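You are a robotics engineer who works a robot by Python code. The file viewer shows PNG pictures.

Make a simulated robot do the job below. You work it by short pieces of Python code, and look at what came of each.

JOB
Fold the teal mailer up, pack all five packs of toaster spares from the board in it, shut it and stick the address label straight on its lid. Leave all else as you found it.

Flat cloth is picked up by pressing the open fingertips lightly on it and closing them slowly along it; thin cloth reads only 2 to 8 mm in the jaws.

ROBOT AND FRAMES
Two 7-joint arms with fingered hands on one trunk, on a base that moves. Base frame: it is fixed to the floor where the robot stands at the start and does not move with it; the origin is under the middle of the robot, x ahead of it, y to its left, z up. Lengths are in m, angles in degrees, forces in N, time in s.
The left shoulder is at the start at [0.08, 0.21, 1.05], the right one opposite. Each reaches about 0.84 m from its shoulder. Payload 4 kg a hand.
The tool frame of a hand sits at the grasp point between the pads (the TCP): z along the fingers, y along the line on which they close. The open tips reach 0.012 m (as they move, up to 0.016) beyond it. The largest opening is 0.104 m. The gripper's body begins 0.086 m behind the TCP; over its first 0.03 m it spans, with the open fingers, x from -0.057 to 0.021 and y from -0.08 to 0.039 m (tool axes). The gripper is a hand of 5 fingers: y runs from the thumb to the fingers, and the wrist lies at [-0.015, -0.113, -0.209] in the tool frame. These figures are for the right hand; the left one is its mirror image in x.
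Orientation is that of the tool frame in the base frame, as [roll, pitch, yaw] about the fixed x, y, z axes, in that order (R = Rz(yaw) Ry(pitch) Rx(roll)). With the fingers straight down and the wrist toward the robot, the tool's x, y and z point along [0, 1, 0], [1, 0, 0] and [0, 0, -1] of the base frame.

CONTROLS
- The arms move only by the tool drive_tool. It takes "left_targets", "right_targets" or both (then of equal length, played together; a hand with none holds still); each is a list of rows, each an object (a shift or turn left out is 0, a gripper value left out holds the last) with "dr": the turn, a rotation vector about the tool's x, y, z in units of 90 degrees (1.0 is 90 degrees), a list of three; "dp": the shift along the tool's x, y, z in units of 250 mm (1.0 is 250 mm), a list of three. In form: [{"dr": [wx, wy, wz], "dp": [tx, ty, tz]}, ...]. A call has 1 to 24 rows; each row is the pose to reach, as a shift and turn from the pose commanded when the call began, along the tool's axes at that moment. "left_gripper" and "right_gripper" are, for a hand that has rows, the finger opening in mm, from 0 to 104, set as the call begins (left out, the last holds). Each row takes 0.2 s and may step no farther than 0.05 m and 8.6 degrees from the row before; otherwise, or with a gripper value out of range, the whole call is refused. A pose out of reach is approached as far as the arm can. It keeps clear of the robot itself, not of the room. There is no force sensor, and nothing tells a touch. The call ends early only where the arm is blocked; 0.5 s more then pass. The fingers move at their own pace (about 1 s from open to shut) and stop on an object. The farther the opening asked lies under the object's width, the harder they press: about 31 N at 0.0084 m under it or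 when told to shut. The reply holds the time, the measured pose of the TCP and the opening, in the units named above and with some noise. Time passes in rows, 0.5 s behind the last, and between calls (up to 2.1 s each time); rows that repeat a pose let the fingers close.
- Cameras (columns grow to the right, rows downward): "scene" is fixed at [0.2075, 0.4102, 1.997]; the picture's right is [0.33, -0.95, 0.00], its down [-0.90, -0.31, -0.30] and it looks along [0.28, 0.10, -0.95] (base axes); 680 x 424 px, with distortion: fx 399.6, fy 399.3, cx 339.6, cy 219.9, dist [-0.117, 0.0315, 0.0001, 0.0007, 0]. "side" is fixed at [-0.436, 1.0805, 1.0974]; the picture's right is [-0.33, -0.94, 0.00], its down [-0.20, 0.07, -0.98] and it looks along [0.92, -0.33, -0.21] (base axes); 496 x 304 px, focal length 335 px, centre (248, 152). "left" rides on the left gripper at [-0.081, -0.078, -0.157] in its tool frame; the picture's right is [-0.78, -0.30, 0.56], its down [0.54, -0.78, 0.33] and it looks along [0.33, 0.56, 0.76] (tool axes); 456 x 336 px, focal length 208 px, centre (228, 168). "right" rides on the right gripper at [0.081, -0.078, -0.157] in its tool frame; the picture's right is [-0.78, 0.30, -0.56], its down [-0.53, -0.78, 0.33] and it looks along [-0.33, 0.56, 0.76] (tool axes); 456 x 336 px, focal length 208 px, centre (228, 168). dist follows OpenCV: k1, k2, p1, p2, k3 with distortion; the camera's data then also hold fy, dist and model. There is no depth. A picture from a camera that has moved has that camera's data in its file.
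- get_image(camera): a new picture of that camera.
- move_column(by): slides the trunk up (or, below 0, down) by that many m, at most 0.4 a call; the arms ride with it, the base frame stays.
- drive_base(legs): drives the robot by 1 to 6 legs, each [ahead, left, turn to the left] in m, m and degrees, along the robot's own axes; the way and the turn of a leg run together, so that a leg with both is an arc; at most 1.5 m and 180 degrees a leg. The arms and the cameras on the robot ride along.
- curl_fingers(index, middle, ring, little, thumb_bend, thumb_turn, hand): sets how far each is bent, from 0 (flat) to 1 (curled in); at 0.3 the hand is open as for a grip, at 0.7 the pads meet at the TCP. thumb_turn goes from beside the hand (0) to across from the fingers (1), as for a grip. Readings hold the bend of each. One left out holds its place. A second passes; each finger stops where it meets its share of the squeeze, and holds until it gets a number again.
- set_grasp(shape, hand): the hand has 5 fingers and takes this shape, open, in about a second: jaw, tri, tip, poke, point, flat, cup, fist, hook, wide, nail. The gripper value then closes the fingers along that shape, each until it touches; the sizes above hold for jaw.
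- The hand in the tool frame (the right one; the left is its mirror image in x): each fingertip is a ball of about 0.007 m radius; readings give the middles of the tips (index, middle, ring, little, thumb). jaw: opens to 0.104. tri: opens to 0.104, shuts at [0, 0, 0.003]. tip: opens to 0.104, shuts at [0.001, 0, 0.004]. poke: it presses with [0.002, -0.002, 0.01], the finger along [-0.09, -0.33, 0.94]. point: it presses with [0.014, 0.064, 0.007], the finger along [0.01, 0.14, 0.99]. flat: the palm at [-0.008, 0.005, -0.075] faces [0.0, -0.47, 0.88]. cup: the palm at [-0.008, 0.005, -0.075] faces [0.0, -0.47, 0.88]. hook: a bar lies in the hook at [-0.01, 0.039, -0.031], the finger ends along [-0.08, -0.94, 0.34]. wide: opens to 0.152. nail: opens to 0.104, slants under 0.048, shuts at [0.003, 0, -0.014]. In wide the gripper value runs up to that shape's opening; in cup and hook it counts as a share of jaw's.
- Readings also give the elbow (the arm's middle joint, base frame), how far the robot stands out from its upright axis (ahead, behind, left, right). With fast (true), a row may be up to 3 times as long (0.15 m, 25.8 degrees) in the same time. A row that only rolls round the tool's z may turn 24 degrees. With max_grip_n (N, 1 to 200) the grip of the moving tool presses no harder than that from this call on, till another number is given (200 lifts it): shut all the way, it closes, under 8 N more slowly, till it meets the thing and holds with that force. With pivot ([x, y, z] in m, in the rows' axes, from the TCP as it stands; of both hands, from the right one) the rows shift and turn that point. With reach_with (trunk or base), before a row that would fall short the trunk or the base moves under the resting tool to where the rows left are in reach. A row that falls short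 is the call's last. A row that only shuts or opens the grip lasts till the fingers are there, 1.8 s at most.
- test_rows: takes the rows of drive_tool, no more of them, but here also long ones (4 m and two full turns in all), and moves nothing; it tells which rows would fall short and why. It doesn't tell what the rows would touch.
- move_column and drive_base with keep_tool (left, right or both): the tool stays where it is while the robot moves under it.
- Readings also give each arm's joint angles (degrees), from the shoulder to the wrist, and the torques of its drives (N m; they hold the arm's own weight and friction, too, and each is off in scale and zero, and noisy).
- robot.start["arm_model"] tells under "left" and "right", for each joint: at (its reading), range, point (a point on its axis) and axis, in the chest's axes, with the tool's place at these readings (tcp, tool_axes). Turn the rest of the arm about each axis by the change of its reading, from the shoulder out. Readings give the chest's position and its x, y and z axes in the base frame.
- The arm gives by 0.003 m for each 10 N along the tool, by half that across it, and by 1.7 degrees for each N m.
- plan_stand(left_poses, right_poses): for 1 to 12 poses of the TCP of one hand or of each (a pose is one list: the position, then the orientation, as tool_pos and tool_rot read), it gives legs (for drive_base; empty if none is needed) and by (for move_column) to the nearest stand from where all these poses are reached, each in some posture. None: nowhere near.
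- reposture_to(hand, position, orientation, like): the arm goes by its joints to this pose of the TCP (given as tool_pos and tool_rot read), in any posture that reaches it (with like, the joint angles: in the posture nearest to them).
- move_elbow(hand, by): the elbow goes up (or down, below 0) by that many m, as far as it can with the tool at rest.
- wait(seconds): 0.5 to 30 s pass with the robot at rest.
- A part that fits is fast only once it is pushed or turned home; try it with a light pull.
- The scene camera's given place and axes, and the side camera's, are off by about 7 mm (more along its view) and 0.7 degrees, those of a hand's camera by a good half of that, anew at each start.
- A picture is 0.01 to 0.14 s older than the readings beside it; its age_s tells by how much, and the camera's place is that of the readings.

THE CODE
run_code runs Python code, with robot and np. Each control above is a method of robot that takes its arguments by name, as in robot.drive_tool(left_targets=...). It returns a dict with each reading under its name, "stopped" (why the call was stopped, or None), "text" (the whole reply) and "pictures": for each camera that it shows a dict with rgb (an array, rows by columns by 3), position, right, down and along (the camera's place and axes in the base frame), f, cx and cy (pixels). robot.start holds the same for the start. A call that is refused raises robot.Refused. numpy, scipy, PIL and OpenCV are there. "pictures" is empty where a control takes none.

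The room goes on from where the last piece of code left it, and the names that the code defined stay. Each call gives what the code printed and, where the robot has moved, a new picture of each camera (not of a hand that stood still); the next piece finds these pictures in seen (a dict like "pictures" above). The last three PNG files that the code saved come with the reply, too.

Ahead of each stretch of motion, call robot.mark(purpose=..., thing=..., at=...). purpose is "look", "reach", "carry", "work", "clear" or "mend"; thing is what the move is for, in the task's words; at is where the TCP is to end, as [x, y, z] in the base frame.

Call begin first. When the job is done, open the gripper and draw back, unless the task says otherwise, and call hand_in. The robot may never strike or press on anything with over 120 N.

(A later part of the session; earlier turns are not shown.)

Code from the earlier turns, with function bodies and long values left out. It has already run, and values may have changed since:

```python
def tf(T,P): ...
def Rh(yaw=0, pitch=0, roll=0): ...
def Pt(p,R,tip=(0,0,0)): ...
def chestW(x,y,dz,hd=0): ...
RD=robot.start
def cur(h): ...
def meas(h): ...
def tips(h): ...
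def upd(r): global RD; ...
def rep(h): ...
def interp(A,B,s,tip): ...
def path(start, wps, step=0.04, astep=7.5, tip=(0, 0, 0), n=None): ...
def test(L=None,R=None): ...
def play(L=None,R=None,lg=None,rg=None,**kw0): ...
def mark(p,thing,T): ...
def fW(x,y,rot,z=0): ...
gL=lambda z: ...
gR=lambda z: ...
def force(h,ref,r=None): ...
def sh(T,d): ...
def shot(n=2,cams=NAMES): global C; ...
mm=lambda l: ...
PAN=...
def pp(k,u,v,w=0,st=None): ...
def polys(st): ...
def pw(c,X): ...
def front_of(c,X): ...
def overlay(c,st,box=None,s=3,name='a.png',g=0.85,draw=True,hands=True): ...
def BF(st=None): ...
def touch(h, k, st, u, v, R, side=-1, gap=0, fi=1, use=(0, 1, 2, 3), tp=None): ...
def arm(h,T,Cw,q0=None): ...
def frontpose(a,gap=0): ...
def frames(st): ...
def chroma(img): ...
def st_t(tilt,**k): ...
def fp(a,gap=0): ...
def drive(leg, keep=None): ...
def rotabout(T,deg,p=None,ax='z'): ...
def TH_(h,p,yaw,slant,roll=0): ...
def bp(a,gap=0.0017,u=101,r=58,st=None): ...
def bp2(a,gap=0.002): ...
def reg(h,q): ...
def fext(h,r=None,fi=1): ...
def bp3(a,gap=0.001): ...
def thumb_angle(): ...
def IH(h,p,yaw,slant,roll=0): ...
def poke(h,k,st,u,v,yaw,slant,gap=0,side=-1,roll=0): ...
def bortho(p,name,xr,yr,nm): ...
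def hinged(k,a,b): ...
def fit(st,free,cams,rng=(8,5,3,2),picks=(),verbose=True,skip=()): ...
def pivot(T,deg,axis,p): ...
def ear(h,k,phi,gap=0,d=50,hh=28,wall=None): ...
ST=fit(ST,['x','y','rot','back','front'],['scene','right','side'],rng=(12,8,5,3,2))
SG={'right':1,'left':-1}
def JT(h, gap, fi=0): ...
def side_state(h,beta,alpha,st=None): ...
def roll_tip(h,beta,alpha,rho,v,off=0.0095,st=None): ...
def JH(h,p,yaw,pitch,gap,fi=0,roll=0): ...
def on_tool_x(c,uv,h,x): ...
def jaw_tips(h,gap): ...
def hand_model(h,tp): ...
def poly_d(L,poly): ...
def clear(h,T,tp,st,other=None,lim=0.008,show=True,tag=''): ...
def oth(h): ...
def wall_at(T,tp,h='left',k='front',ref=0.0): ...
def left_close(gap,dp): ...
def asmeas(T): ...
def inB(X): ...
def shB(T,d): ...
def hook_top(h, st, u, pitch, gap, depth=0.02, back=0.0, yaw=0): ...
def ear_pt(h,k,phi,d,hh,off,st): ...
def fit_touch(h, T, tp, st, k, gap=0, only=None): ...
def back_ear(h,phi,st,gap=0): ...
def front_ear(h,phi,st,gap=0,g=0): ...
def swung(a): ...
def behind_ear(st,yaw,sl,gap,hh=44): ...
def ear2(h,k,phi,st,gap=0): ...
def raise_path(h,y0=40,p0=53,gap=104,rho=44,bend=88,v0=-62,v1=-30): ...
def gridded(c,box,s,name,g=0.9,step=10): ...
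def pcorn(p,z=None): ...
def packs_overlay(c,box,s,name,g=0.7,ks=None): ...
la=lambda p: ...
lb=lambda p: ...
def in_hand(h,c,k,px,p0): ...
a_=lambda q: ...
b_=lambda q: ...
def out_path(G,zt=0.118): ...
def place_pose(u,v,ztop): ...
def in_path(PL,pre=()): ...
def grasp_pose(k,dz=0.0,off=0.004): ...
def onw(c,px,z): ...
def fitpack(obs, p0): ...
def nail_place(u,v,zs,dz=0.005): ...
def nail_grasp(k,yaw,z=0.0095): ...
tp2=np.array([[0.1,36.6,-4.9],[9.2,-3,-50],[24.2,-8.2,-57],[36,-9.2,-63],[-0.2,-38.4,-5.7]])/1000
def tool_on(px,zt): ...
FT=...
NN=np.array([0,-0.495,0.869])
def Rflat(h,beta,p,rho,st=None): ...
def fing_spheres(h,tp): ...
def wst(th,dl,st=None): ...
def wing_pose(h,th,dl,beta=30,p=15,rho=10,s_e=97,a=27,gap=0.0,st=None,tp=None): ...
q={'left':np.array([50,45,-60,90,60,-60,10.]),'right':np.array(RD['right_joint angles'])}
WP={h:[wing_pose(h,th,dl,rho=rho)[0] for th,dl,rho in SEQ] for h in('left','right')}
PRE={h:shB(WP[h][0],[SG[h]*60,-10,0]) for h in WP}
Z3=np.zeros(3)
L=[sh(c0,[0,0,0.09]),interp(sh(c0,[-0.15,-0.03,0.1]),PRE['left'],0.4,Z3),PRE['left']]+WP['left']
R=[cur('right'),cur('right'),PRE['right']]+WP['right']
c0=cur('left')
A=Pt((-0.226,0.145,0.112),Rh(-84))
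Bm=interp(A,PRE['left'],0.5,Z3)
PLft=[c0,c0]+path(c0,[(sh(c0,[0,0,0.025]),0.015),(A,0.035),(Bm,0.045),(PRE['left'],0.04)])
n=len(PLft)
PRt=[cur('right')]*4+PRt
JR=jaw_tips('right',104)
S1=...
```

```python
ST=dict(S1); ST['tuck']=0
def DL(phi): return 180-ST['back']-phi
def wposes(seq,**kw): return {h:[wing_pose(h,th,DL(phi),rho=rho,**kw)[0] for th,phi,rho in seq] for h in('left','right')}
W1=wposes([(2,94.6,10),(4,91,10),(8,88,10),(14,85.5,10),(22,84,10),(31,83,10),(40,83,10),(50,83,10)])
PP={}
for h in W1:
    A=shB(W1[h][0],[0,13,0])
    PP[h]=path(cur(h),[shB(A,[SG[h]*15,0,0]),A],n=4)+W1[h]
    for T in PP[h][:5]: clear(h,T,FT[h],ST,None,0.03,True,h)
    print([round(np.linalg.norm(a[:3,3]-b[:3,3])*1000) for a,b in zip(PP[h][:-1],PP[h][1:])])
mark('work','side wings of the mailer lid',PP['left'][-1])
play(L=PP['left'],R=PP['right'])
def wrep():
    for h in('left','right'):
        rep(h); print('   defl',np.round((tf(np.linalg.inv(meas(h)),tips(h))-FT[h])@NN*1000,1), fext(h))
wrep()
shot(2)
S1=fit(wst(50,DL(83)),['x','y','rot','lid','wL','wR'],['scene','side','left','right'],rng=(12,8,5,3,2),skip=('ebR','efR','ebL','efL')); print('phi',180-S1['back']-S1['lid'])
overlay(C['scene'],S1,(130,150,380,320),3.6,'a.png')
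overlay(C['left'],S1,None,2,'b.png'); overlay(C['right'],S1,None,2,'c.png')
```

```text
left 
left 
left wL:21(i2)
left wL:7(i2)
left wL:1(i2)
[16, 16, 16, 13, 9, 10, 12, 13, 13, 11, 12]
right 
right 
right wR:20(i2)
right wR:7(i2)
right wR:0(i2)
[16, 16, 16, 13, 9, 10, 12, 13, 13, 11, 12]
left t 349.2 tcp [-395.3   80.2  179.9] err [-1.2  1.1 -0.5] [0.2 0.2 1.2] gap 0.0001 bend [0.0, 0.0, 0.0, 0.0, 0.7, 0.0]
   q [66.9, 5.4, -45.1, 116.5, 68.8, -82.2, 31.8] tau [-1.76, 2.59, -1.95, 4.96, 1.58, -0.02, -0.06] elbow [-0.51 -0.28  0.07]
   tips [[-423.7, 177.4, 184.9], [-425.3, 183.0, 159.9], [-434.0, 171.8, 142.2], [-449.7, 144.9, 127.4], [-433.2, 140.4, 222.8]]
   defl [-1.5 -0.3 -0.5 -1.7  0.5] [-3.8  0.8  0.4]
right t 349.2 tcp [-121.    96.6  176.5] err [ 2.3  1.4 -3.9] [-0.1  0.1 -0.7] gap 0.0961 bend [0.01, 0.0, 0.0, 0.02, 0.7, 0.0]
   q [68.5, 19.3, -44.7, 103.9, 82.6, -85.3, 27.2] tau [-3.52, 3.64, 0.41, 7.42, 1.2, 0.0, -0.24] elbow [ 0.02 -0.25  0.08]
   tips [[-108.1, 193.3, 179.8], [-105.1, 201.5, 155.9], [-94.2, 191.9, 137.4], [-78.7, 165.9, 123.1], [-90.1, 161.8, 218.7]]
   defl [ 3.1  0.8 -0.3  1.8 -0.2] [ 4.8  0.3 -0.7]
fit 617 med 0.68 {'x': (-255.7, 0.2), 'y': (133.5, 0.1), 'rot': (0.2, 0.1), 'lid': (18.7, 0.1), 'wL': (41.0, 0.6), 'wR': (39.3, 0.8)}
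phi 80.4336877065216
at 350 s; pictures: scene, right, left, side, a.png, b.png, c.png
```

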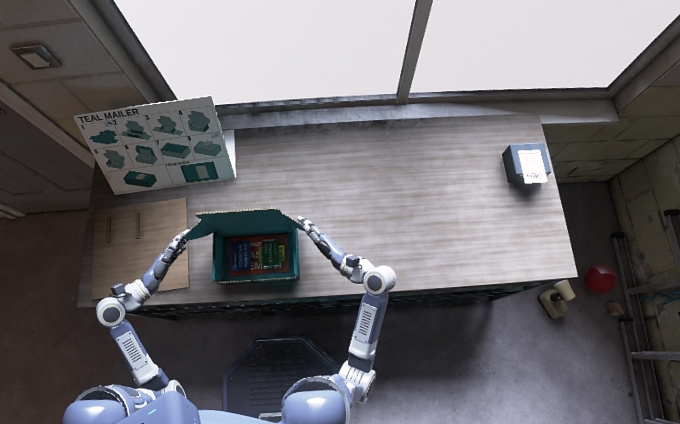

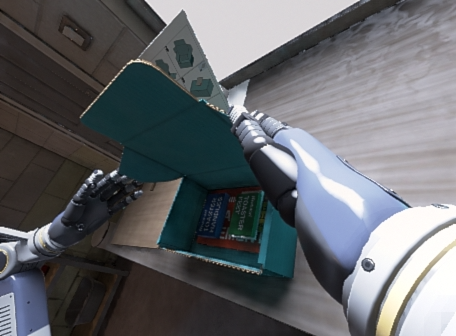

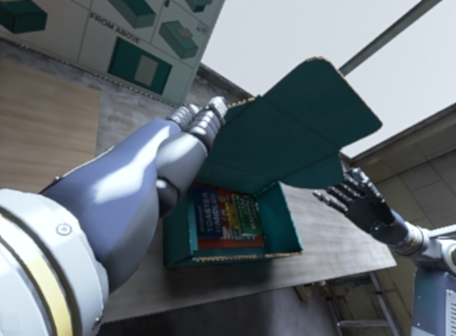

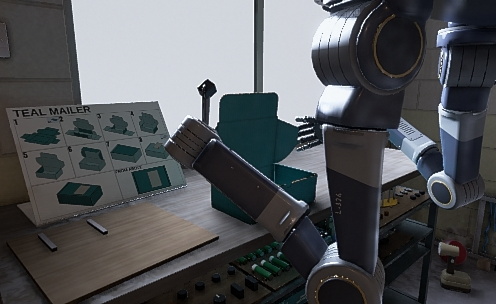

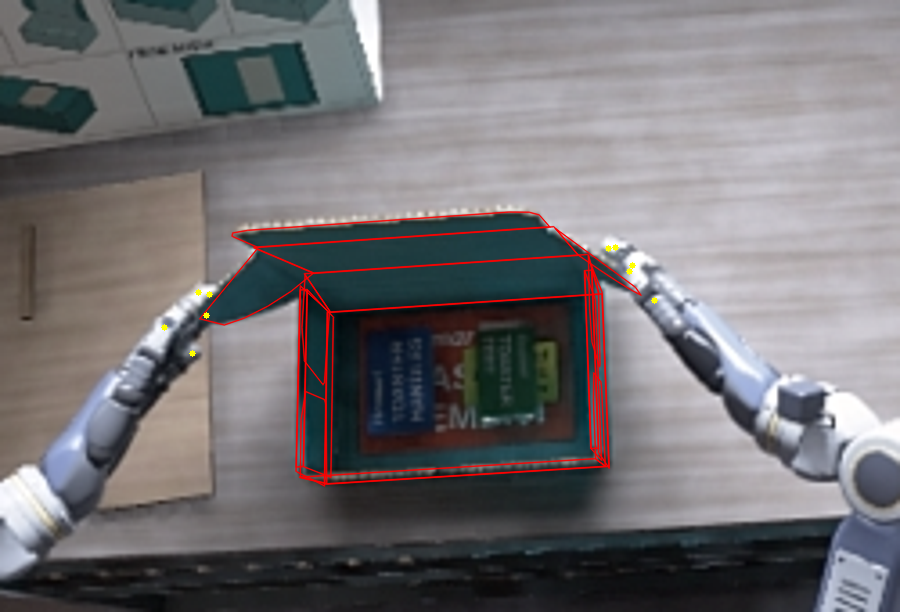

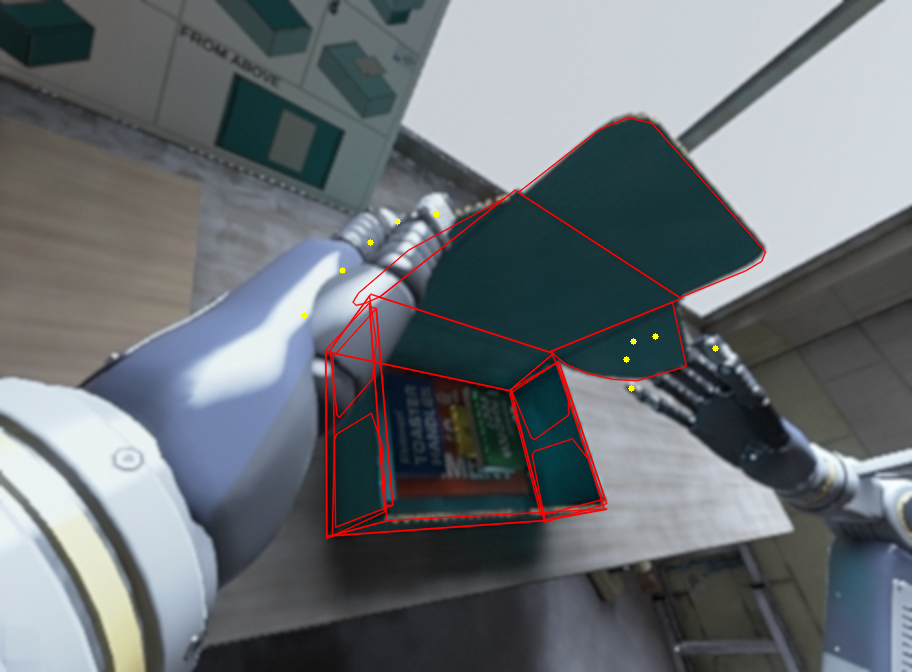

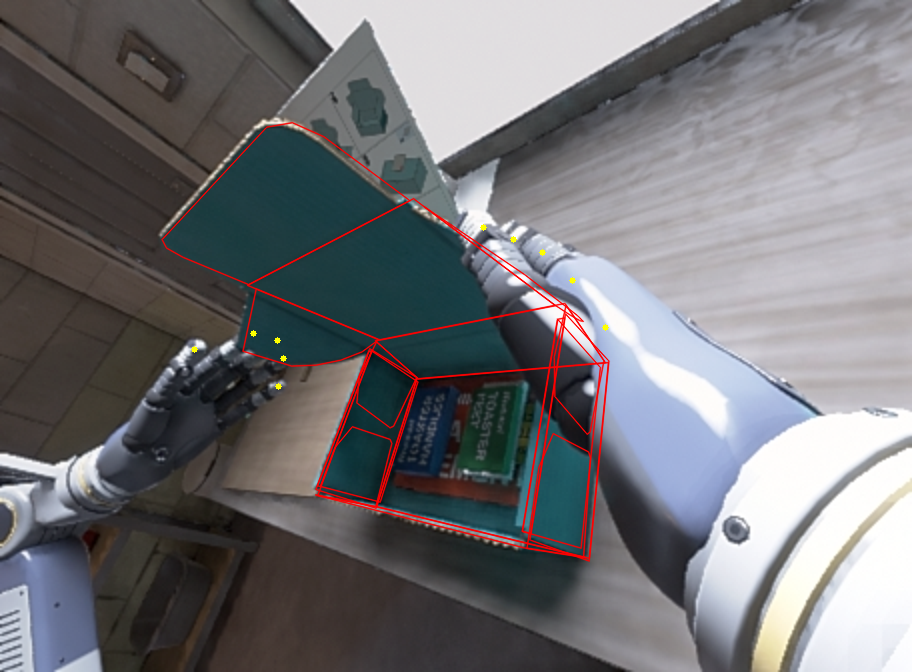

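```python
S1=fit(S1,['x','y','rot','lid','wL','wR','back','tuck'],['scene','side','left','right'],rng=(3,2),skip=('ebR','efR','ebL','efL')); print('phi',180-S1['back']-S1['lid'])
def onwing(st):
    for h,k in(('left','wL'),('right','wR')):
        X=tf(np.linalg.inv(frames(st)[k]),tips(h))*1000
        print(h,'r,s,w',np.round(np.c_[np.abs(X[:,0])-112,X[:,1]-154.5,X[:,2]],0).tolist())
        clear(h,meas(h),tf(np.linalg.inv(meas(h)),tips(h)),st,None,0.012,True,'   ')
onwing(S1)
for h in('left','right'):
    T,s=wing_pose(h,41,S1['lid'],st=S1); print(h,'nominal-minus-actual',np.round((tf(T,FT[h][1])[0]-tips(h)[1])*1000,1))
overlay(C['scene'],S1,(170,195,340,290),5.5,'a.png',draw=False)
overlay(C['side'],S1,(170,80,340,235),5.5,'b.png')
```

```text
fit 622 med 0.47 {'x': (-255.8, 0.2), 'y': (133.7, 0.1), 'rot': (0.2, 0.1), 'lid': (10.9, 0.7), 'wL': (35.6, 0.6), 'wR': (33.6, 1.1), 'back': (86.5, 0.4), 'tuck': (2.0, 0.7)}
phi 82.5555070510519
left r,s,w [[59.0, 111.0, -14.0], [59.0, 85.0, -17.0], [74.0, 69.0, -11.0], [103.0, 58.0, 3.0], [85.0, 153.0, 6.0]]
    wL:-2(i2)
right r,s,w [[35.0, 104.0, -12.0], [34.0, 79.0, -18.0], [50.0, 62.0, -14.0], [78.0, 51.0, 0.0], [64.0, 147.0, -1.0]]
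    wR:-10(i1)
left nominal-minus-actual [ 4.8 -0.9  2. ]
right nominal-minus-actual [ 13.8 -18.5   6. ]
at 350 s; pictures: a.png, b.png
```

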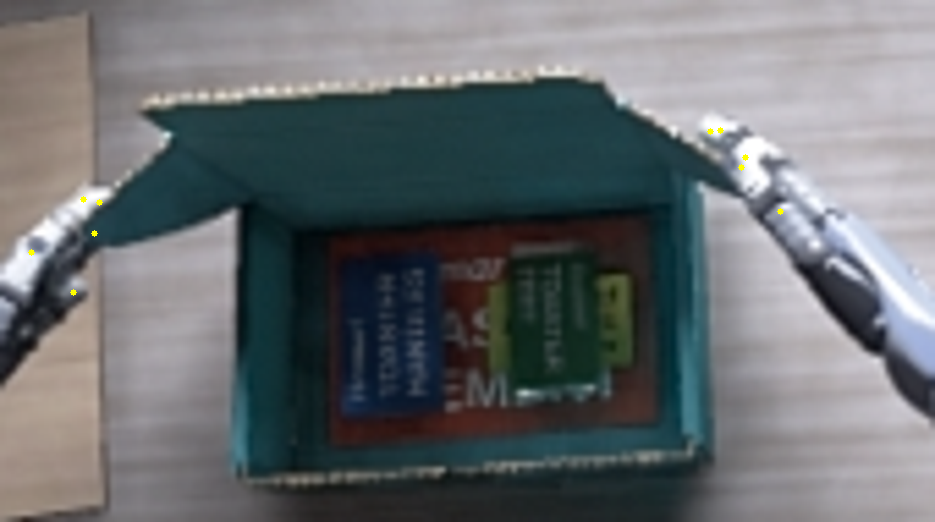

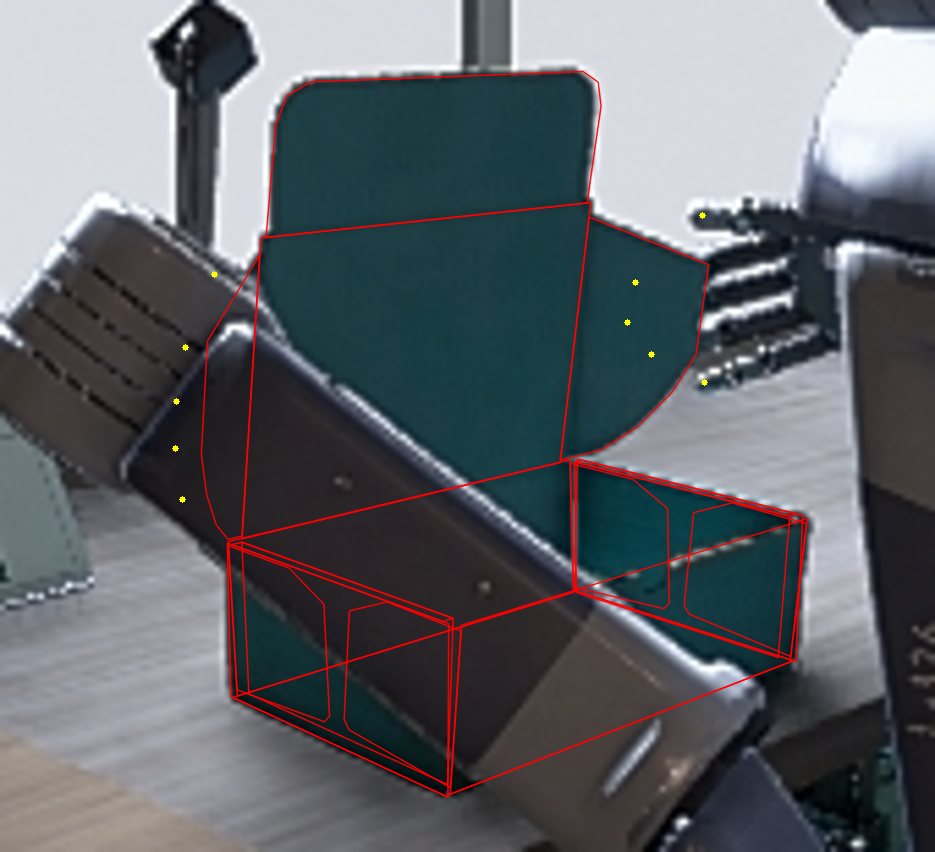

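```python
S2=dict(S1)
ST={**S1,'y':135.5,'back':84,'tuck':0}
def DL(phi): return 180-ST['back']-phi
def flat_pose(h,th,phi,p,r_i,s_i,beta=None,rho=0,gap=0.0,st=None):
    # index tip centre at (r_i,s_i) of the wing, hand plane at angle beta (default: parallel to the wing)
    sg=SG[h]; k='wR' if sg>0 else 'wL'; s=wst(th,DL(phi),st); beta=90-th if beta is None else beta
    R=Rflat(h,beta,p,rho,s); T=Pt(pp(k,sg*(112+r_i),154.5+s_i,-25,s),R,FT[h][0])
    S=fing_spheres(h,FT[h]); Fi=np.linalg.inv(frames(s)[k]); dirn=frames(s)[k][:3,2]
    for it in range(10):
        dist=(poly_d(tf(Fi,tf(T,S[:,:3])),PAN[k][2])-S[:,3]-0.0011).min(); T=sh(T,dirn*(dist-gap))
    return T,s
RS={'left':(57,111),'right':(37,104)}
for pe in(15,30,45):
    print('=== pitch',pe)
    seq=[(60,83,15),(93,83,15+(pe-15)*0.4),(93,65,15+(pe-15)*0.7),(93,55,pe),(93,46,pe)]
    Q={h:[flat_pose(h,th,phi,p,*RS[h]) for th,phi,p in seq] for h in RS}
    for h in RS:
        T,s=Q[h][-1]; clear(h,T,FT[h],s,None,0.012,True,h)
        for y in(-0.3456,-0.45): arm(h,T,chestW(-0.2794,y,0.083,0.63),np.array(RD[h+'_joint angles']))
    test(L=[x[0] for x in Q['left']],R=[x[0] for x in Q['right']])
```

```text
=== pitch 15
left front:-8(l2) efL:-6(l2) wL:-0(i2) oL:-3(r2) sL:-9(r2) iL:-9(r2)
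left [  8. -38. -24. 124.  24. -16.  57.] 0.0 elbow [-0.47 -0.47  0.15] wrist [-0.42 -0.17  0.16]
left [ 42. -19. -50. 112.  23. -29.  58.] 0.0 elbow [-0.43 -0.46  0.09] wrist [-0.42 -0.17  0.16]
right front:-7(l1) efR:-9(l2) wR:0(i2) oR:-8(l2) sR:-7(l2) iR:-8(l3)
right [ 29. -38. -21. 127.  52. -35.  28.] 0.0 elbow [-0.16 -0.44  0.15] wrist [-0.09 -0.15  0.17]
right [ 51. -15. -47. 113.  36. -38.  49.] 0.0 elbow [-0.13 -0.44  0.09] wrist [-0.09 -0.15  0.17]
every row is in reach
left fingertips at the last pose, as now bent (base frame): [[0.299, 0.847, 0.876], [0.304, 0.852, 0.85], [0.291, 0.845, 0.832], [0.264, 0.831, 0.817], [0.267, 0.833, 0.914]]
right fingertips at the last pose, as now bent (base frame): [[0.411, 0.639, 0.882], [0.416, 0.64, 0.858], [0.402, 0.634, 0.838], [0.373, 0.628, 0.824], [0.377, 0.625, 0.921]]
=== pitch 30
left front:-6(l3) efL:-5(r3) wL:0(i2) oL:-2(r3) sL:-7(r3) iL:-8(r3)
left [ 22. -32. -38. 134.   3. -48.  79.] 0.0 elbow [-0.43 -0.43  0.13] wrist [-0.42 -0.15  0.23]
left [ 41.  -1. -59. 118.   6. -55.  96.] 0.0 elbow [-0.49 -0.4   0.07] wrist [-0.42 -0.15  0.23]
right front:2(l2) efR:-1(l3) wR:0(i2) oR:-0(l3) sR:-4(l3) iR:-4(l3)
right [ 40. -29. -36. 135.  21. -59.  62.] 0.0 elbow [-0.16 -0.4   0.12] wrist [-0.09 -0.13  0.24]
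right [ 49.   3. -55. 118.  19. -59.  88.] 0.0 elbow [-0.05 -0.38  0.07] wrist [-0.09 -0.13  0.24]
every row is in reach
left fingertips at the last pose, as now bent (base frame): [[0.299, 0.847, 0.876], [0.298, 0.849, 0.85], [0.281, 0.84, 0.835], [0.251, 0.825, 0.829], [0.277, 0.838, 0.923]]
right fingertips at the last pose, as now bent (base frame): [[0.411, 0.638, 0.882], [0.41, 0.637, 0.857], [0.392, 0.63, 0.842], [0.36, 0.623, 0.836], [0.388, 0.629, 0.929]]
=== pitch 45
left front:6(l3) efL:0(r3) wL:-0(i2) oL:-0(r3) sL:-3(r3) iL:-3(r3)
left [ 40.  -7. -62. 135.   1. -83. 102.] 0.0 elbow [-0.47 -0.32  0.08] wrist [-0.42 -0.11  0.29]
left [103. -45. -98. 116. -10. -83.  62.] 0.0001 elbow [-0.28 -0.34  0.16] wrist [-0.42 -0.11  0.29]
right front:10(l3) lid:3(t3) tuck:5(t3) efR:8(r3) wR:0(i2) oR:6(r3) sR:6(r3) iR:6(r3)
right [ 49.  -1. -55. 136.  16. -88.  96.] 0.0 elbow [-0.07 -0.29  0.07] wrist [-0.09 -0.09  0.3 ]
right [ 44.  29. -58. 115.  29. -78. 113.] 0.0 elbow [ 0.04 -0.28  0.1 ] wrist [-0.09 -0.09  0.3 ]
every row is in reach
left fingertips at the last pose, as now bent (base frame): [[0.299, 0.847, 0.876], [0.292, 0.846, 0.851], [0.272, 0.836, 0.842], [0.242, 0.82, 0.845], [0.288, 0.843, 0.928]]
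right fingertips at the last pose, as now bent (base frame): [[0.411, 0.638, 0.881], [0.404, 0.635, 0.858], [0.383, 0.627, 0.848], [0.35, 0.619, 0.851], [0.4, 0.633, 0.933]]
at 350 s; pictures: scene, side
```

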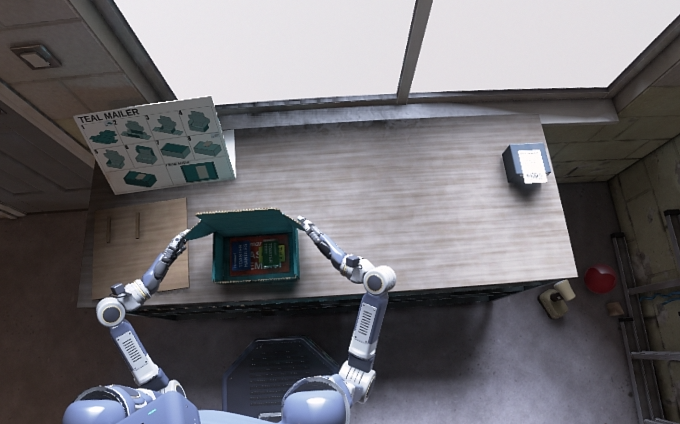

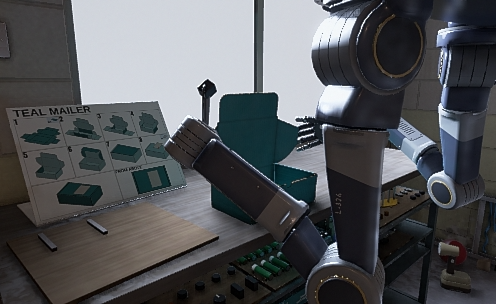

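```python
def wp2(h,th,phi,r_i,s_i,beta,p,rho,pre,st=None):
    T,s=flat_pose(h,th,phi,p,r_i,s_i,beta=beta,rho=rho,st=st); return shB(T,[-SG[h]*pre,0,0.002*1000])
for h,th,r,s_,b in(('left',39,59,111,26.8),('right',42,36,104,33.2)):
    T=wp2(h,th,82,r,s_,b,15,10,2); print(h,np.round((T[:3,3]-cur(h)[:3,3])*1000,1))
QL=[wp2('left',th,82,r,s_,b,15,10,2) for th,r,s_,b in((40,51,109,28),(41,43,106,30),(42,36,104,31),(48,36,104,29),(54,36,104,27),(60,36,104,25))]
QR=[cur('right'),cur('right')]+[wp2('right',th,82,36,104,b,15,10,2) for th,b in((42,32),(48,29.5),(54,27),(60,25))]
for Q,h in((QL,'left'),(QR,'right')): print(h,[np.round(inB(tf(T,FT[h][0]))[0]).tolist() for T in [cur(h)]+Q])
```

```text
left [-1.3  3.7  0.9]
right [ 1.8  1.7 -4. ]
left [[-164.0, 40.0, 185.0], [-160.0, 50.0, 185.0], [-155.0, 56.0, 183.0], [-150.0, 61.0, 181.0], [-146.0, 55.0, 180.0], [-143.0, 50.0, 180.0], [-138.0, 45.0, 179.0]]
right [[147.0, 58.0, 185.0], [147.0, 58.0, 185.0], [147.0, 58.0, 185.0], [149.0, 60.0, 181.0], [146.0, 55.0, 180.0], [143.0, 50.0, 180.0], [138.0, 45.0, 179.0]]
at 350 s; pictures: none, as the robot has not moved
```

```python
QR=QR[:2]+[sh(T,[0,0,0.003]) for T in QR[2:]]
mark('work','side wings of the mailer lid',QL[-1])
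play(L=QL,R=QR); wrep()
shot(2)
S1=fit(wst(60,DL(82)),['x','y','rot','lid','wL','wR'],['scene','side','left','right'],rng=(10,8,5,3,2),skip=('ebR','efR','ebL','efL')); print('phi',180-S1['back']-S1['lid'])
onwing(S1)
overlay(C['scene'],S1,(170,195,340,290),5.5,'a.png')
overlay(C['left'],S1,None,2,'b.png'); overlay(C['right'],S1,None,2,'c.png')
```

```text
left t 351.8 tcp [-366.4   85.8  173.9] err [-0.9  0.7 -0.5] [0.2 0.2 0.3] gap 0.0001 bend [0.0, 0.0, 0.0, 0.0, 0.7, 0.0]
   q [63.2, 1.9, -47.3, 117.7, 63.0, -77.4, 33.1] tau [-0.66, 2.49, -1.17, 4.66, 1.35, 0.34, -0.02] elbow [-0.49 -0.28  0.07]
   tips [[-393.0, 180.2, 178.0], [-397.9, 188.0, 153.8], [-406.5, 176.7, 136.1], [-421.7, 149.6, 121.4], [-405.2, 145.3, 216.7]]
   defl [ 2.6 -0.3 -0.5 -1.7  0.5] [-1.7  0.7  0.4]
right t 351.8 tcp [-144.6   85.7  173.6] err [ 1.1  0.1 -3.8] [-0.  -0.3 -0.5] gap 0.0 bend [0.0, 0.0, 0.0, 0.01, 0.7, 0.0]
   q [71.3, 6.7, -45.6, 114.3, 70.9, -83.5, 30.0] tau [-2.56, 1.8, -0.07, 7.15, 1.17, 0.27, -0.22] elbow [-0.05 -0.27  0.07]
   tips [[-117.0, 180.9, 177.7], [-114.6, 188.3, 154.5], [-104.4, 176.3, 135.7], [-90.8, 148.2, 120.0], [-105.4, 145.9, 216.2]]
   defl [ 1.2  0.6 -0.6  0.4 -0.2] [ 2.4  2.3 -1.4]
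fit 618 med 0.71 {'x': (-255.0, 0.2), 'y': (131.8, 0.1), 'rot': (0.3, 0.1), 'lid': (15.5, 0.1), 'wL': (55.0, 0.7), 'wR': (47.1, 1.5)}
phi 80.54652338642876
left r,s,w [[30.0, 105.0, -10.0], [30.0, 80.0, -17.0], [46.0, 64.0, -16.0], [79.0, 54.0, -12.0], [60.0, 149.0, -5.0]]
    wL:-3(i1)
right r,s,w [[32.0, 105.0, -6.0], [31.0, 81.0, -10.0], [49.0, 64.0, -7.0], [81.0, 53.0, 4.0], [61.0, 148.0, 5.0]]
    wR:-9(i2)
at 352 s; pictures: scene, right, left, side, a.png, b.png, c.png
```

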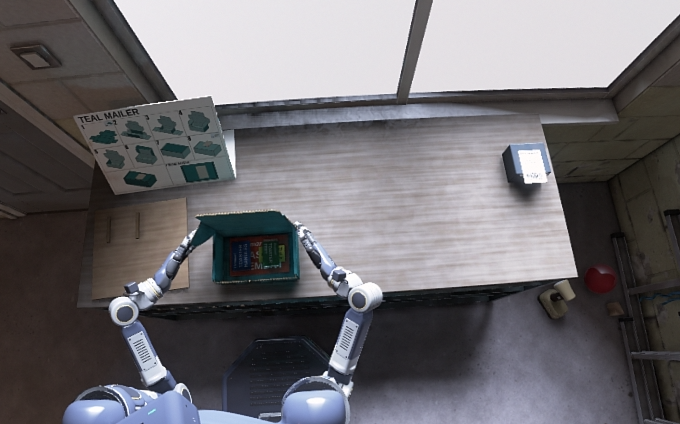

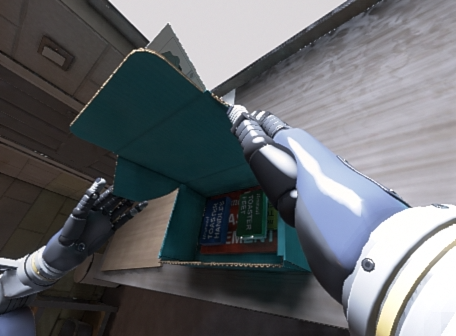

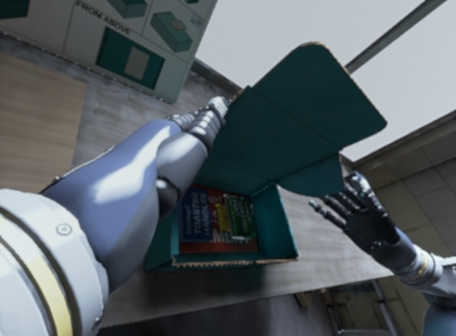

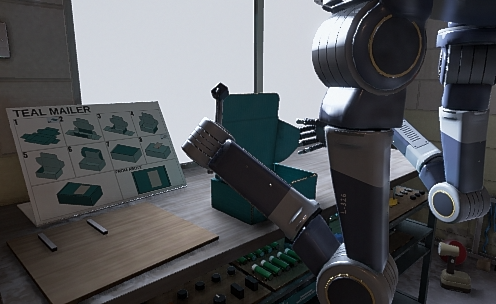

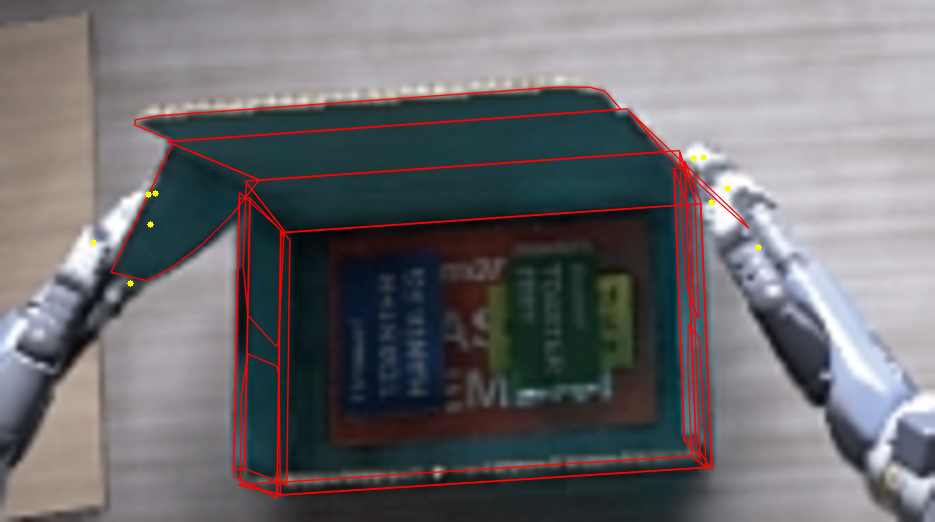

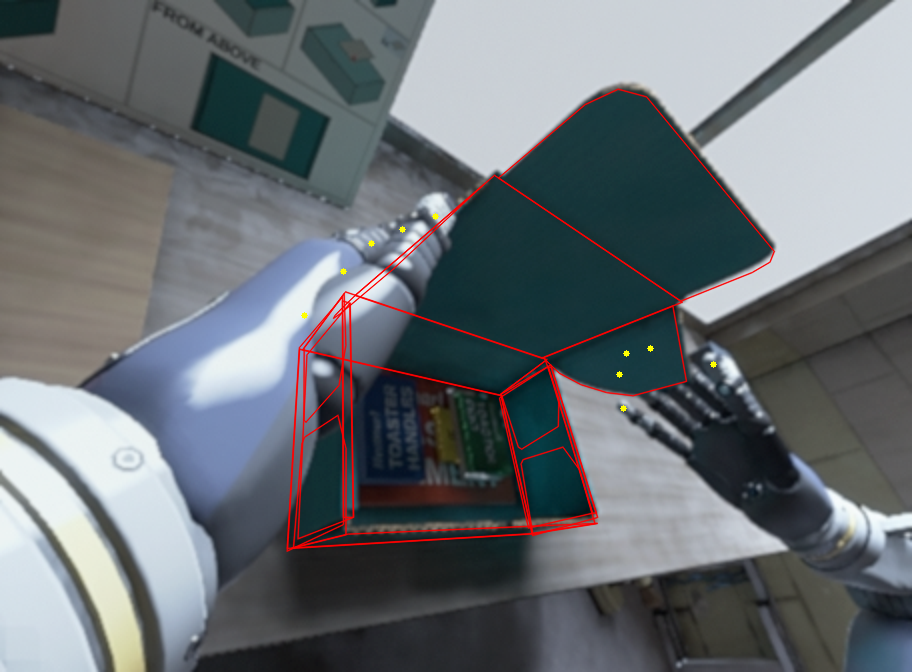

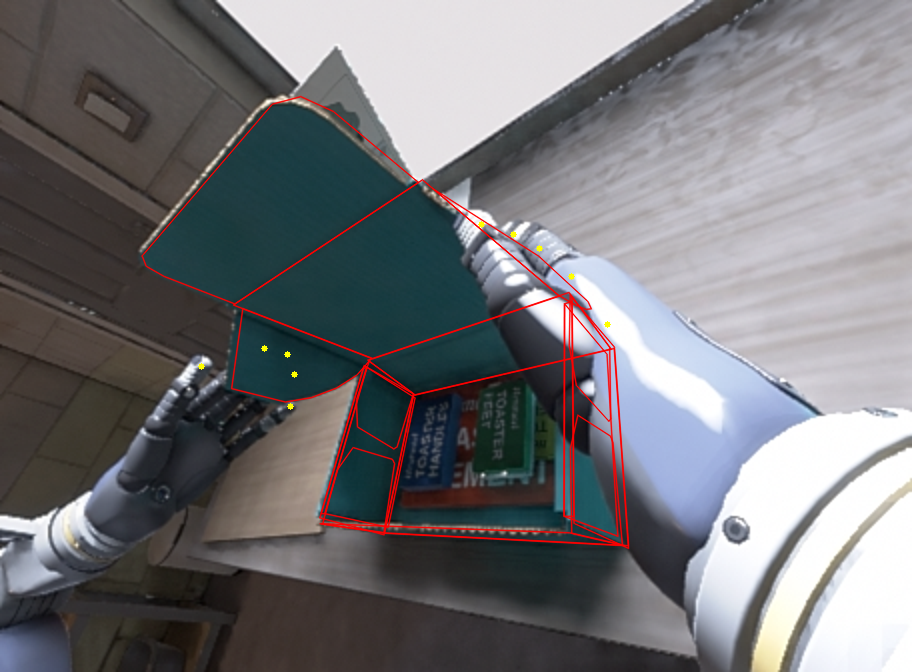

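```python
seq=[(68,35,2.5),(76,34,3),(84,33,3.5),(91,32.5,4),(97,32,4)]
QL=[wp2('left',th,82,r,104,25,15,10,pre) for th,r,pre in seq]
QR=[sh(wp2('right',th,82,r,104,25,15,10,pre),[0,0,0.003]) for th,r,pre in seq]
for Q,h in((QL,'left'),(QR,'right')): print(h,[np.round(inB(tf(T,FT[h][0]))[0]).tolist() for T in [cur(h)]+Q])
mark('work','side wings of the mailer lid',QL[-1])
play(L=QL,R=QR); wrep()
shot(2)
S1=fit(wst(92,DL(82)),['x','y','rot','lid','wL','wR'],['scene','side','left','right'],rng=(10,8,5,3,2),skip=('ebR','efR','ebL','efL')); print('phi',180-S1['back']-S1['lid'])
onwing(S1)
overlay(C['scene'],S1,(170,195,340,290),5.5,'a.png')
overlay(C['left'],S1,None,2,'b.png'); overlay(C['right'],S1,None,2,'c.png')
```

```text
left [[-138.0, 45.0, 179.0], [-130.0, 41.0, 179.0], [-126.0, 40.0, 178.0], [-121.0, 39.0, 178.0], [-117.0, 38.0, 178.0], [-114.0, 38.0, 178.0]]
right [[138.0, 45.0, 182.0], [130.0, 41.0, 182.0], [126.0, 40.0, 181.0], [121.0, 39.0, 181.0], [117.0, 38.0, 181.0], [114.0, 38.0, 181.0]]
left t 353.5 tcp [-342.3   78.4  172.5] err [-1.3  0.8 -0.8] [0.2 0.1 1.2] gap 0.0001 bend [0.0, 0.0, 0.01, 0.0, 0.7, 0.0]
   q [61.2, -3.3, -48.4, 120.6, 57.7, -75.6, 33.1] tau [-1.71, 0.22, -2.62, 4.16, 1.39, 0.0, -0.07] elbow [-0.47 -0.3   0.07]
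   tips [[-374.2, 174.8, 178.8], [-375.8, 181.4, 153.4], [-383.6, 167.4, 135.6], [-398.7, 141.3, 120.0], [-382.2, 137.4, 215.3]]
   defl [-2.2 -1.3  0.1 -1.7  0.5] [-4.7 -0.9  1.8]
right t 353.5 tcp [-167.    78.8  173.7] err [ 3.2  0.7 -2.6] [-0.  -0.3 -0.9] gap 0.0 bend [0.0, 0.0, 0.0, 0.03, 0.7, 0.0]
   q [70.1, 2.0, -46.5, 117.6, 66.6, -82.9, 30.2] tau [-3.4, 0.8, -0.84, 7.06, 1.37, -0.21, -0.3] elbow [-0.07 -0.28  0.07]
   tips [[-137.3, 174.7, 178.0], [-136.0, 180.9, 153.5], [-126.1, 169.1, 135.8], [-114.2, 140.1, 121.7], [-127.3, 138.7, 216.3]]
   defl [-0.5  0.6 -0.6  1.7 -0.2] [ 3.2  4.3 -1.2]
fit 558 med 0.71 {'x': (-256.4, 0.3), 'y': (134.0, 0.1), 'rot': (0.3, 0.1), 'lid': (14.4, 0.1), 'wL': (85.5, 1.2), 'wR': (90.3, 0.9)}
phi 81.62348056713714
left r,s,w [[29.0, 106.0, -3.0], [26.0, 80.0, -5.0], [43.0, 65.0, -12.0], [72.0, 53.0, -25.0], [61.0, 148.0, -9.0]]
    wL:-6(i3)
right r,s,w [[30.0, 106.0, -8.0], [27.0, 81.0, -9.0], [41.0, 65.0, -19.0], [72.0, 55.0, -31.0], [60.0, 149.0, -17.0]]
    wR:-2(i3)
at 354 s; pictures: scene, right, left, side, a.png, b.png, c.png
```

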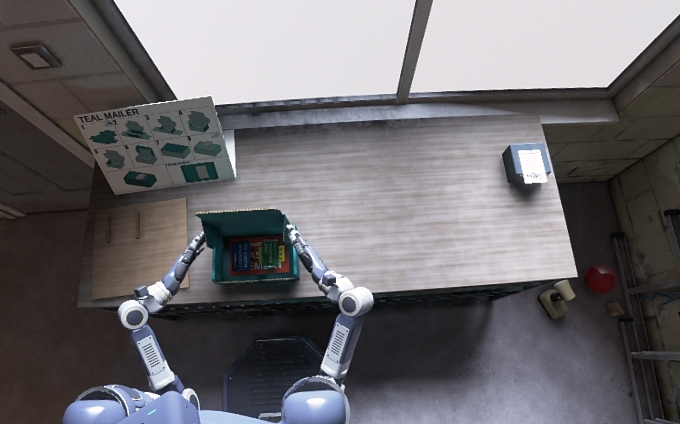

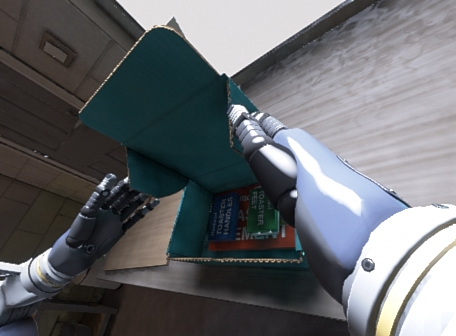

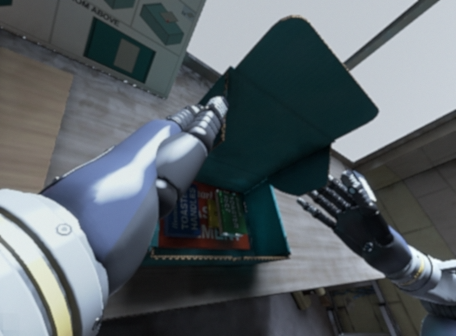

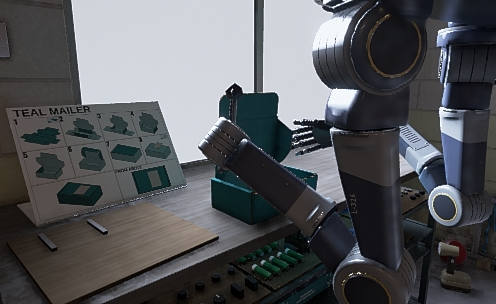

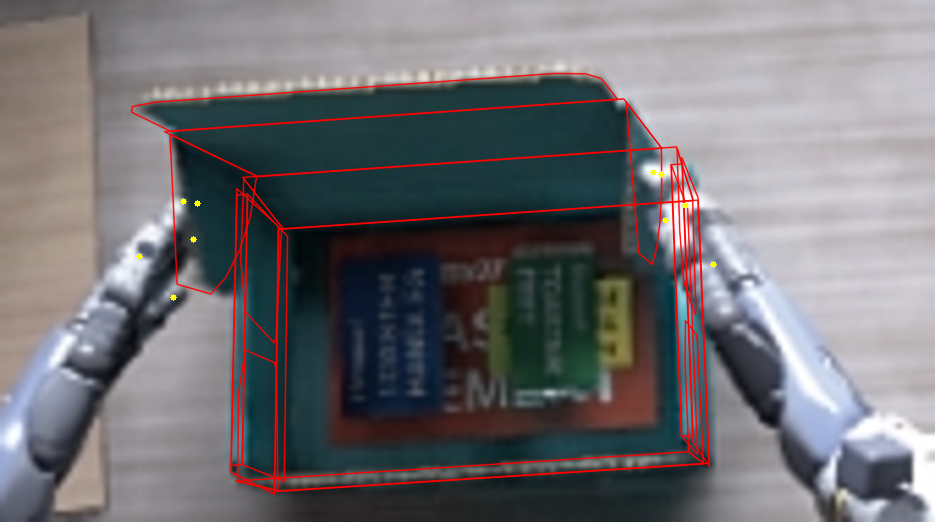

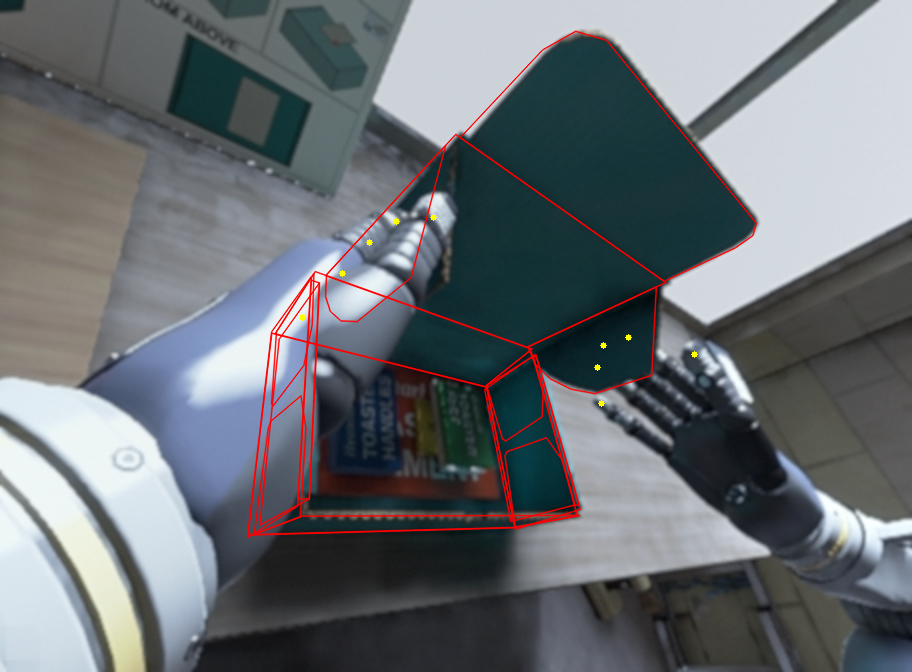

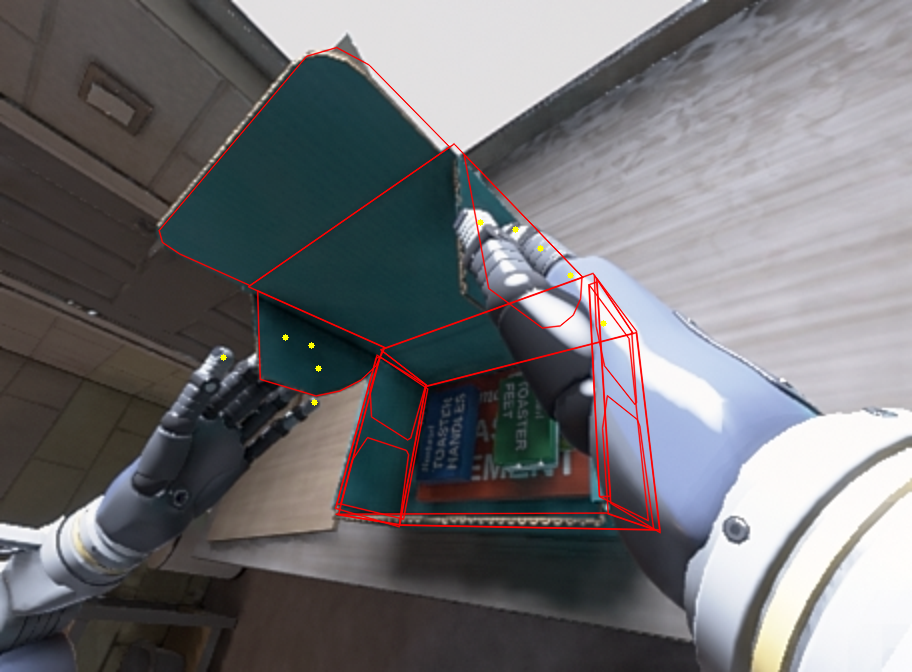

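```python
ST={**ST,'x':-256.0,'rot':0.3}
seq=[(77,10),(71,11),(65,12),(59,14),(53,16),(47,18),(41,20),(36,22)]
QL=[wp2('left',97,phi,32,104,25,15,rho,4.5) for phi,rho in seq]
QR=[sh(wp2('right',97,phi,32,104,25,15,rho,4.5),[0,0,0.003*(1-i/7)]) for i,(phi,rho) in enumerate(seq)]
for Q,h in((QL,'left'),(QR,'right')):
    print(h,[np.round(inB(tf(T,FT[h][0]))[0]).tolist() for T in [cur(h)]+Q])
    for T,(phi,rho) in list(zip(Q,seq))[-4:]: clear(h,shB(T,[SG[h]*4,0,-2]),FT[h],wst(95,DL(phi)),None,0.012,True,f'  {phi}')
test(L=QL,R=QR)
```

```text
left [[-113.0, 38.0, 178.0], [-113.0, 29.0, 174.0], [-113.0, 20.0, 167.0], [-113.0, 11.0, 160.0], [-113.0, 3.0, 152.0], [-113.0, -4.0, 143.0], [-113.0, -10.0, 133.0], [-113.0, -15.0, 123.0], [-113.0, -19.0, 114.0]]
  53 wL:-2(i3)
  47 wL:-2(i3) oL:6(r3) sL:6(r3) iL:11(r3)
  41 efL:9(r3) wL:-2(i3) oL:2(r3) sL:2(r3) iL:8(r3)
  36 efL:6(r3) wL:-2(i3) oL:1(m3) sL:1(m3) iL:2(m3)
right [[114.0, 38.0, 181.0], [113.0, 29.0, 177.0], [113.0, 20.0, 170.0], [113.0, 11.0, 162.0], [113.0, 3.0, 154.0], [113.0, -4.0, 144.0], [113.0, -10.0, 134.0], [113.0, -15.0, 124.0], [113.0, -19.0, 114.0]]
  53 wR:-2(i3)
  47 wR:-2(i3) oR:7(r3) sR:7(r3) iR:11(r3)
  41 efR:9(r3) wR:-2(i3) oR:2(r3) sR:2(r3) iR:8(r3)
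  36 efR:6(r3) wR:-2(i3) oR:1(m3) sR:1(m3) iR:2(m3)
every row is in reach
left fingertips at the last pose, as now bent (base frame): [[0.315, 0.85, 0.872], [0.32, 0.857, 0.848], [0.306, 0.867, 0.832], [0.277, 0.876, 0.818], [0.277, 0.84, 0.909]]
right fingertips at the last pose, as now bent (base frame): [[0.403, 0.644, 0.869], [0.415, 0.642, 0.846], [0.411, 0.625, 0.83], [0.394, 0.599, 0.814], [0.372, 0.622, 0.906]]
at 354 s; pictures: scene, side
```

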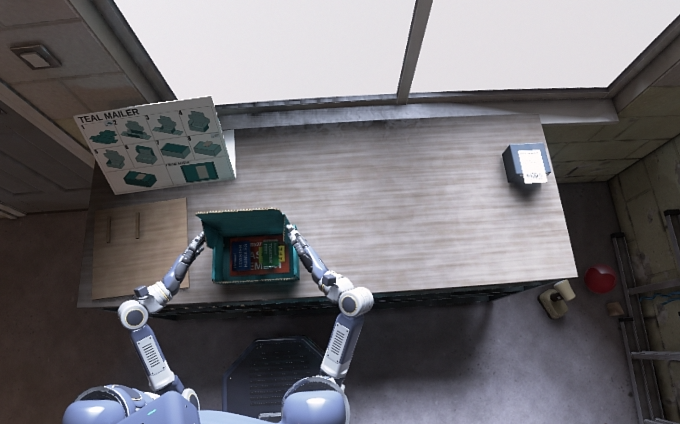

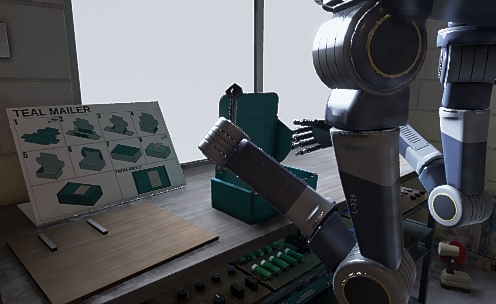

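```python
mark('work','mailer lid, wings guided inside',QL[3])
play(L=QL[:4],R=QR[:4]); wrep()
shot(2)
S1=fit(wst(95,DL(61)),['x','y','rot','lid'],['scene','side','left','right'],rng=(10,8,5,3,2),skip=('ebR','efR','ebL','efL')); print('phi',180-S1['back']-S1['lid'])
onwing(S1)
overlay(C['scene'],S1,(170,195,340,290),5.5,'a.png')
overlay(C['left'],S1,None,2,'b.png',draw=False); overlay(C['right'],S1,None,2,'c.png',draw=False)
```

```text
left t 355.6 tcp [-343.3   43.1  140.9] err [-0.7  0.7 -1.8] [-0.1 -0.3  0.5] gap 0.0001 bend [0.0, 0.0, 0.01, 0.0, 0.7, 0.0]
   q [64.3, -16.9, -42.6, 123.0, 54.9, -83.8, 17.0] tau [0.23, -0.63, -1.98, 4.49, 1.28, 0.03, -0.06] elbow [-0.41 -0.32  0.09]
   tips [[-369.7, 138.1, 149.3], [-372.9, 145.6, 126.2], [-383.9, 134.0, 108.3], [-400.6, 108.7, 92.9], [-379.0, 102.1, 187.1]]
   defl [ 1.2  1.1  0.1 -1.7  0.5] [-0.9  1.2  0.6]
right t 355.6 tcp [-167.9   42.8  141.3] err [ 0.6 -0.5 -3.1] [ 0.1  0.1 -0.2] gap 0.0959 bend [0.01, 0.0, 0.0, 0.02, 0.7, 0.0]
   q [76.4, -10.5, -43.6, 119.9, 62.5, -92.6, 15.6] tau [-2.1, -0.87, -0.45, 7.64, 1.03, 0.03, -0.23] elbow [-0.14 -0.3   0.08]
   tips [[-142.7, 137.9, 150.7], [-140.3, 146.5, 125.8], [-127.9, 135.4, 108.4], [-114.8, 108.1, 93.1], [-132.6, 102.5, 187.8]]
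   defl [ 1.   1.5 -0.6  2.  -0.2] [-0.1  5.6 -2.1]
fit 492 med 0.68 {'x': (-255.9, 0.2), 'y': (133.8, 0.1), 'rot': (-0.1, 0.1), 'lid': (18.2, 0.1)}
phi 77.79398337781625
left r,s,w [[63.0, 87.0, -7.0], [61.0, 63.0, -10.0], [75.0, 48.0, -23.0], [101.0, 38.0, -42.0], [90.0, 132.0, -19.0]]
    wL:-2(i3)
right r,s,w [[63.0, 88.0, -7.0], [60.0, 62.0, -9.0], [73.0, 48.0, -22.0], [102.0, 38.0, -38.0], [89.0, 132.0, -19.0]]
    wR:-3(i3)
at 356 s; pictures: scene, right, left, side, a.png, b.png, c.png
```

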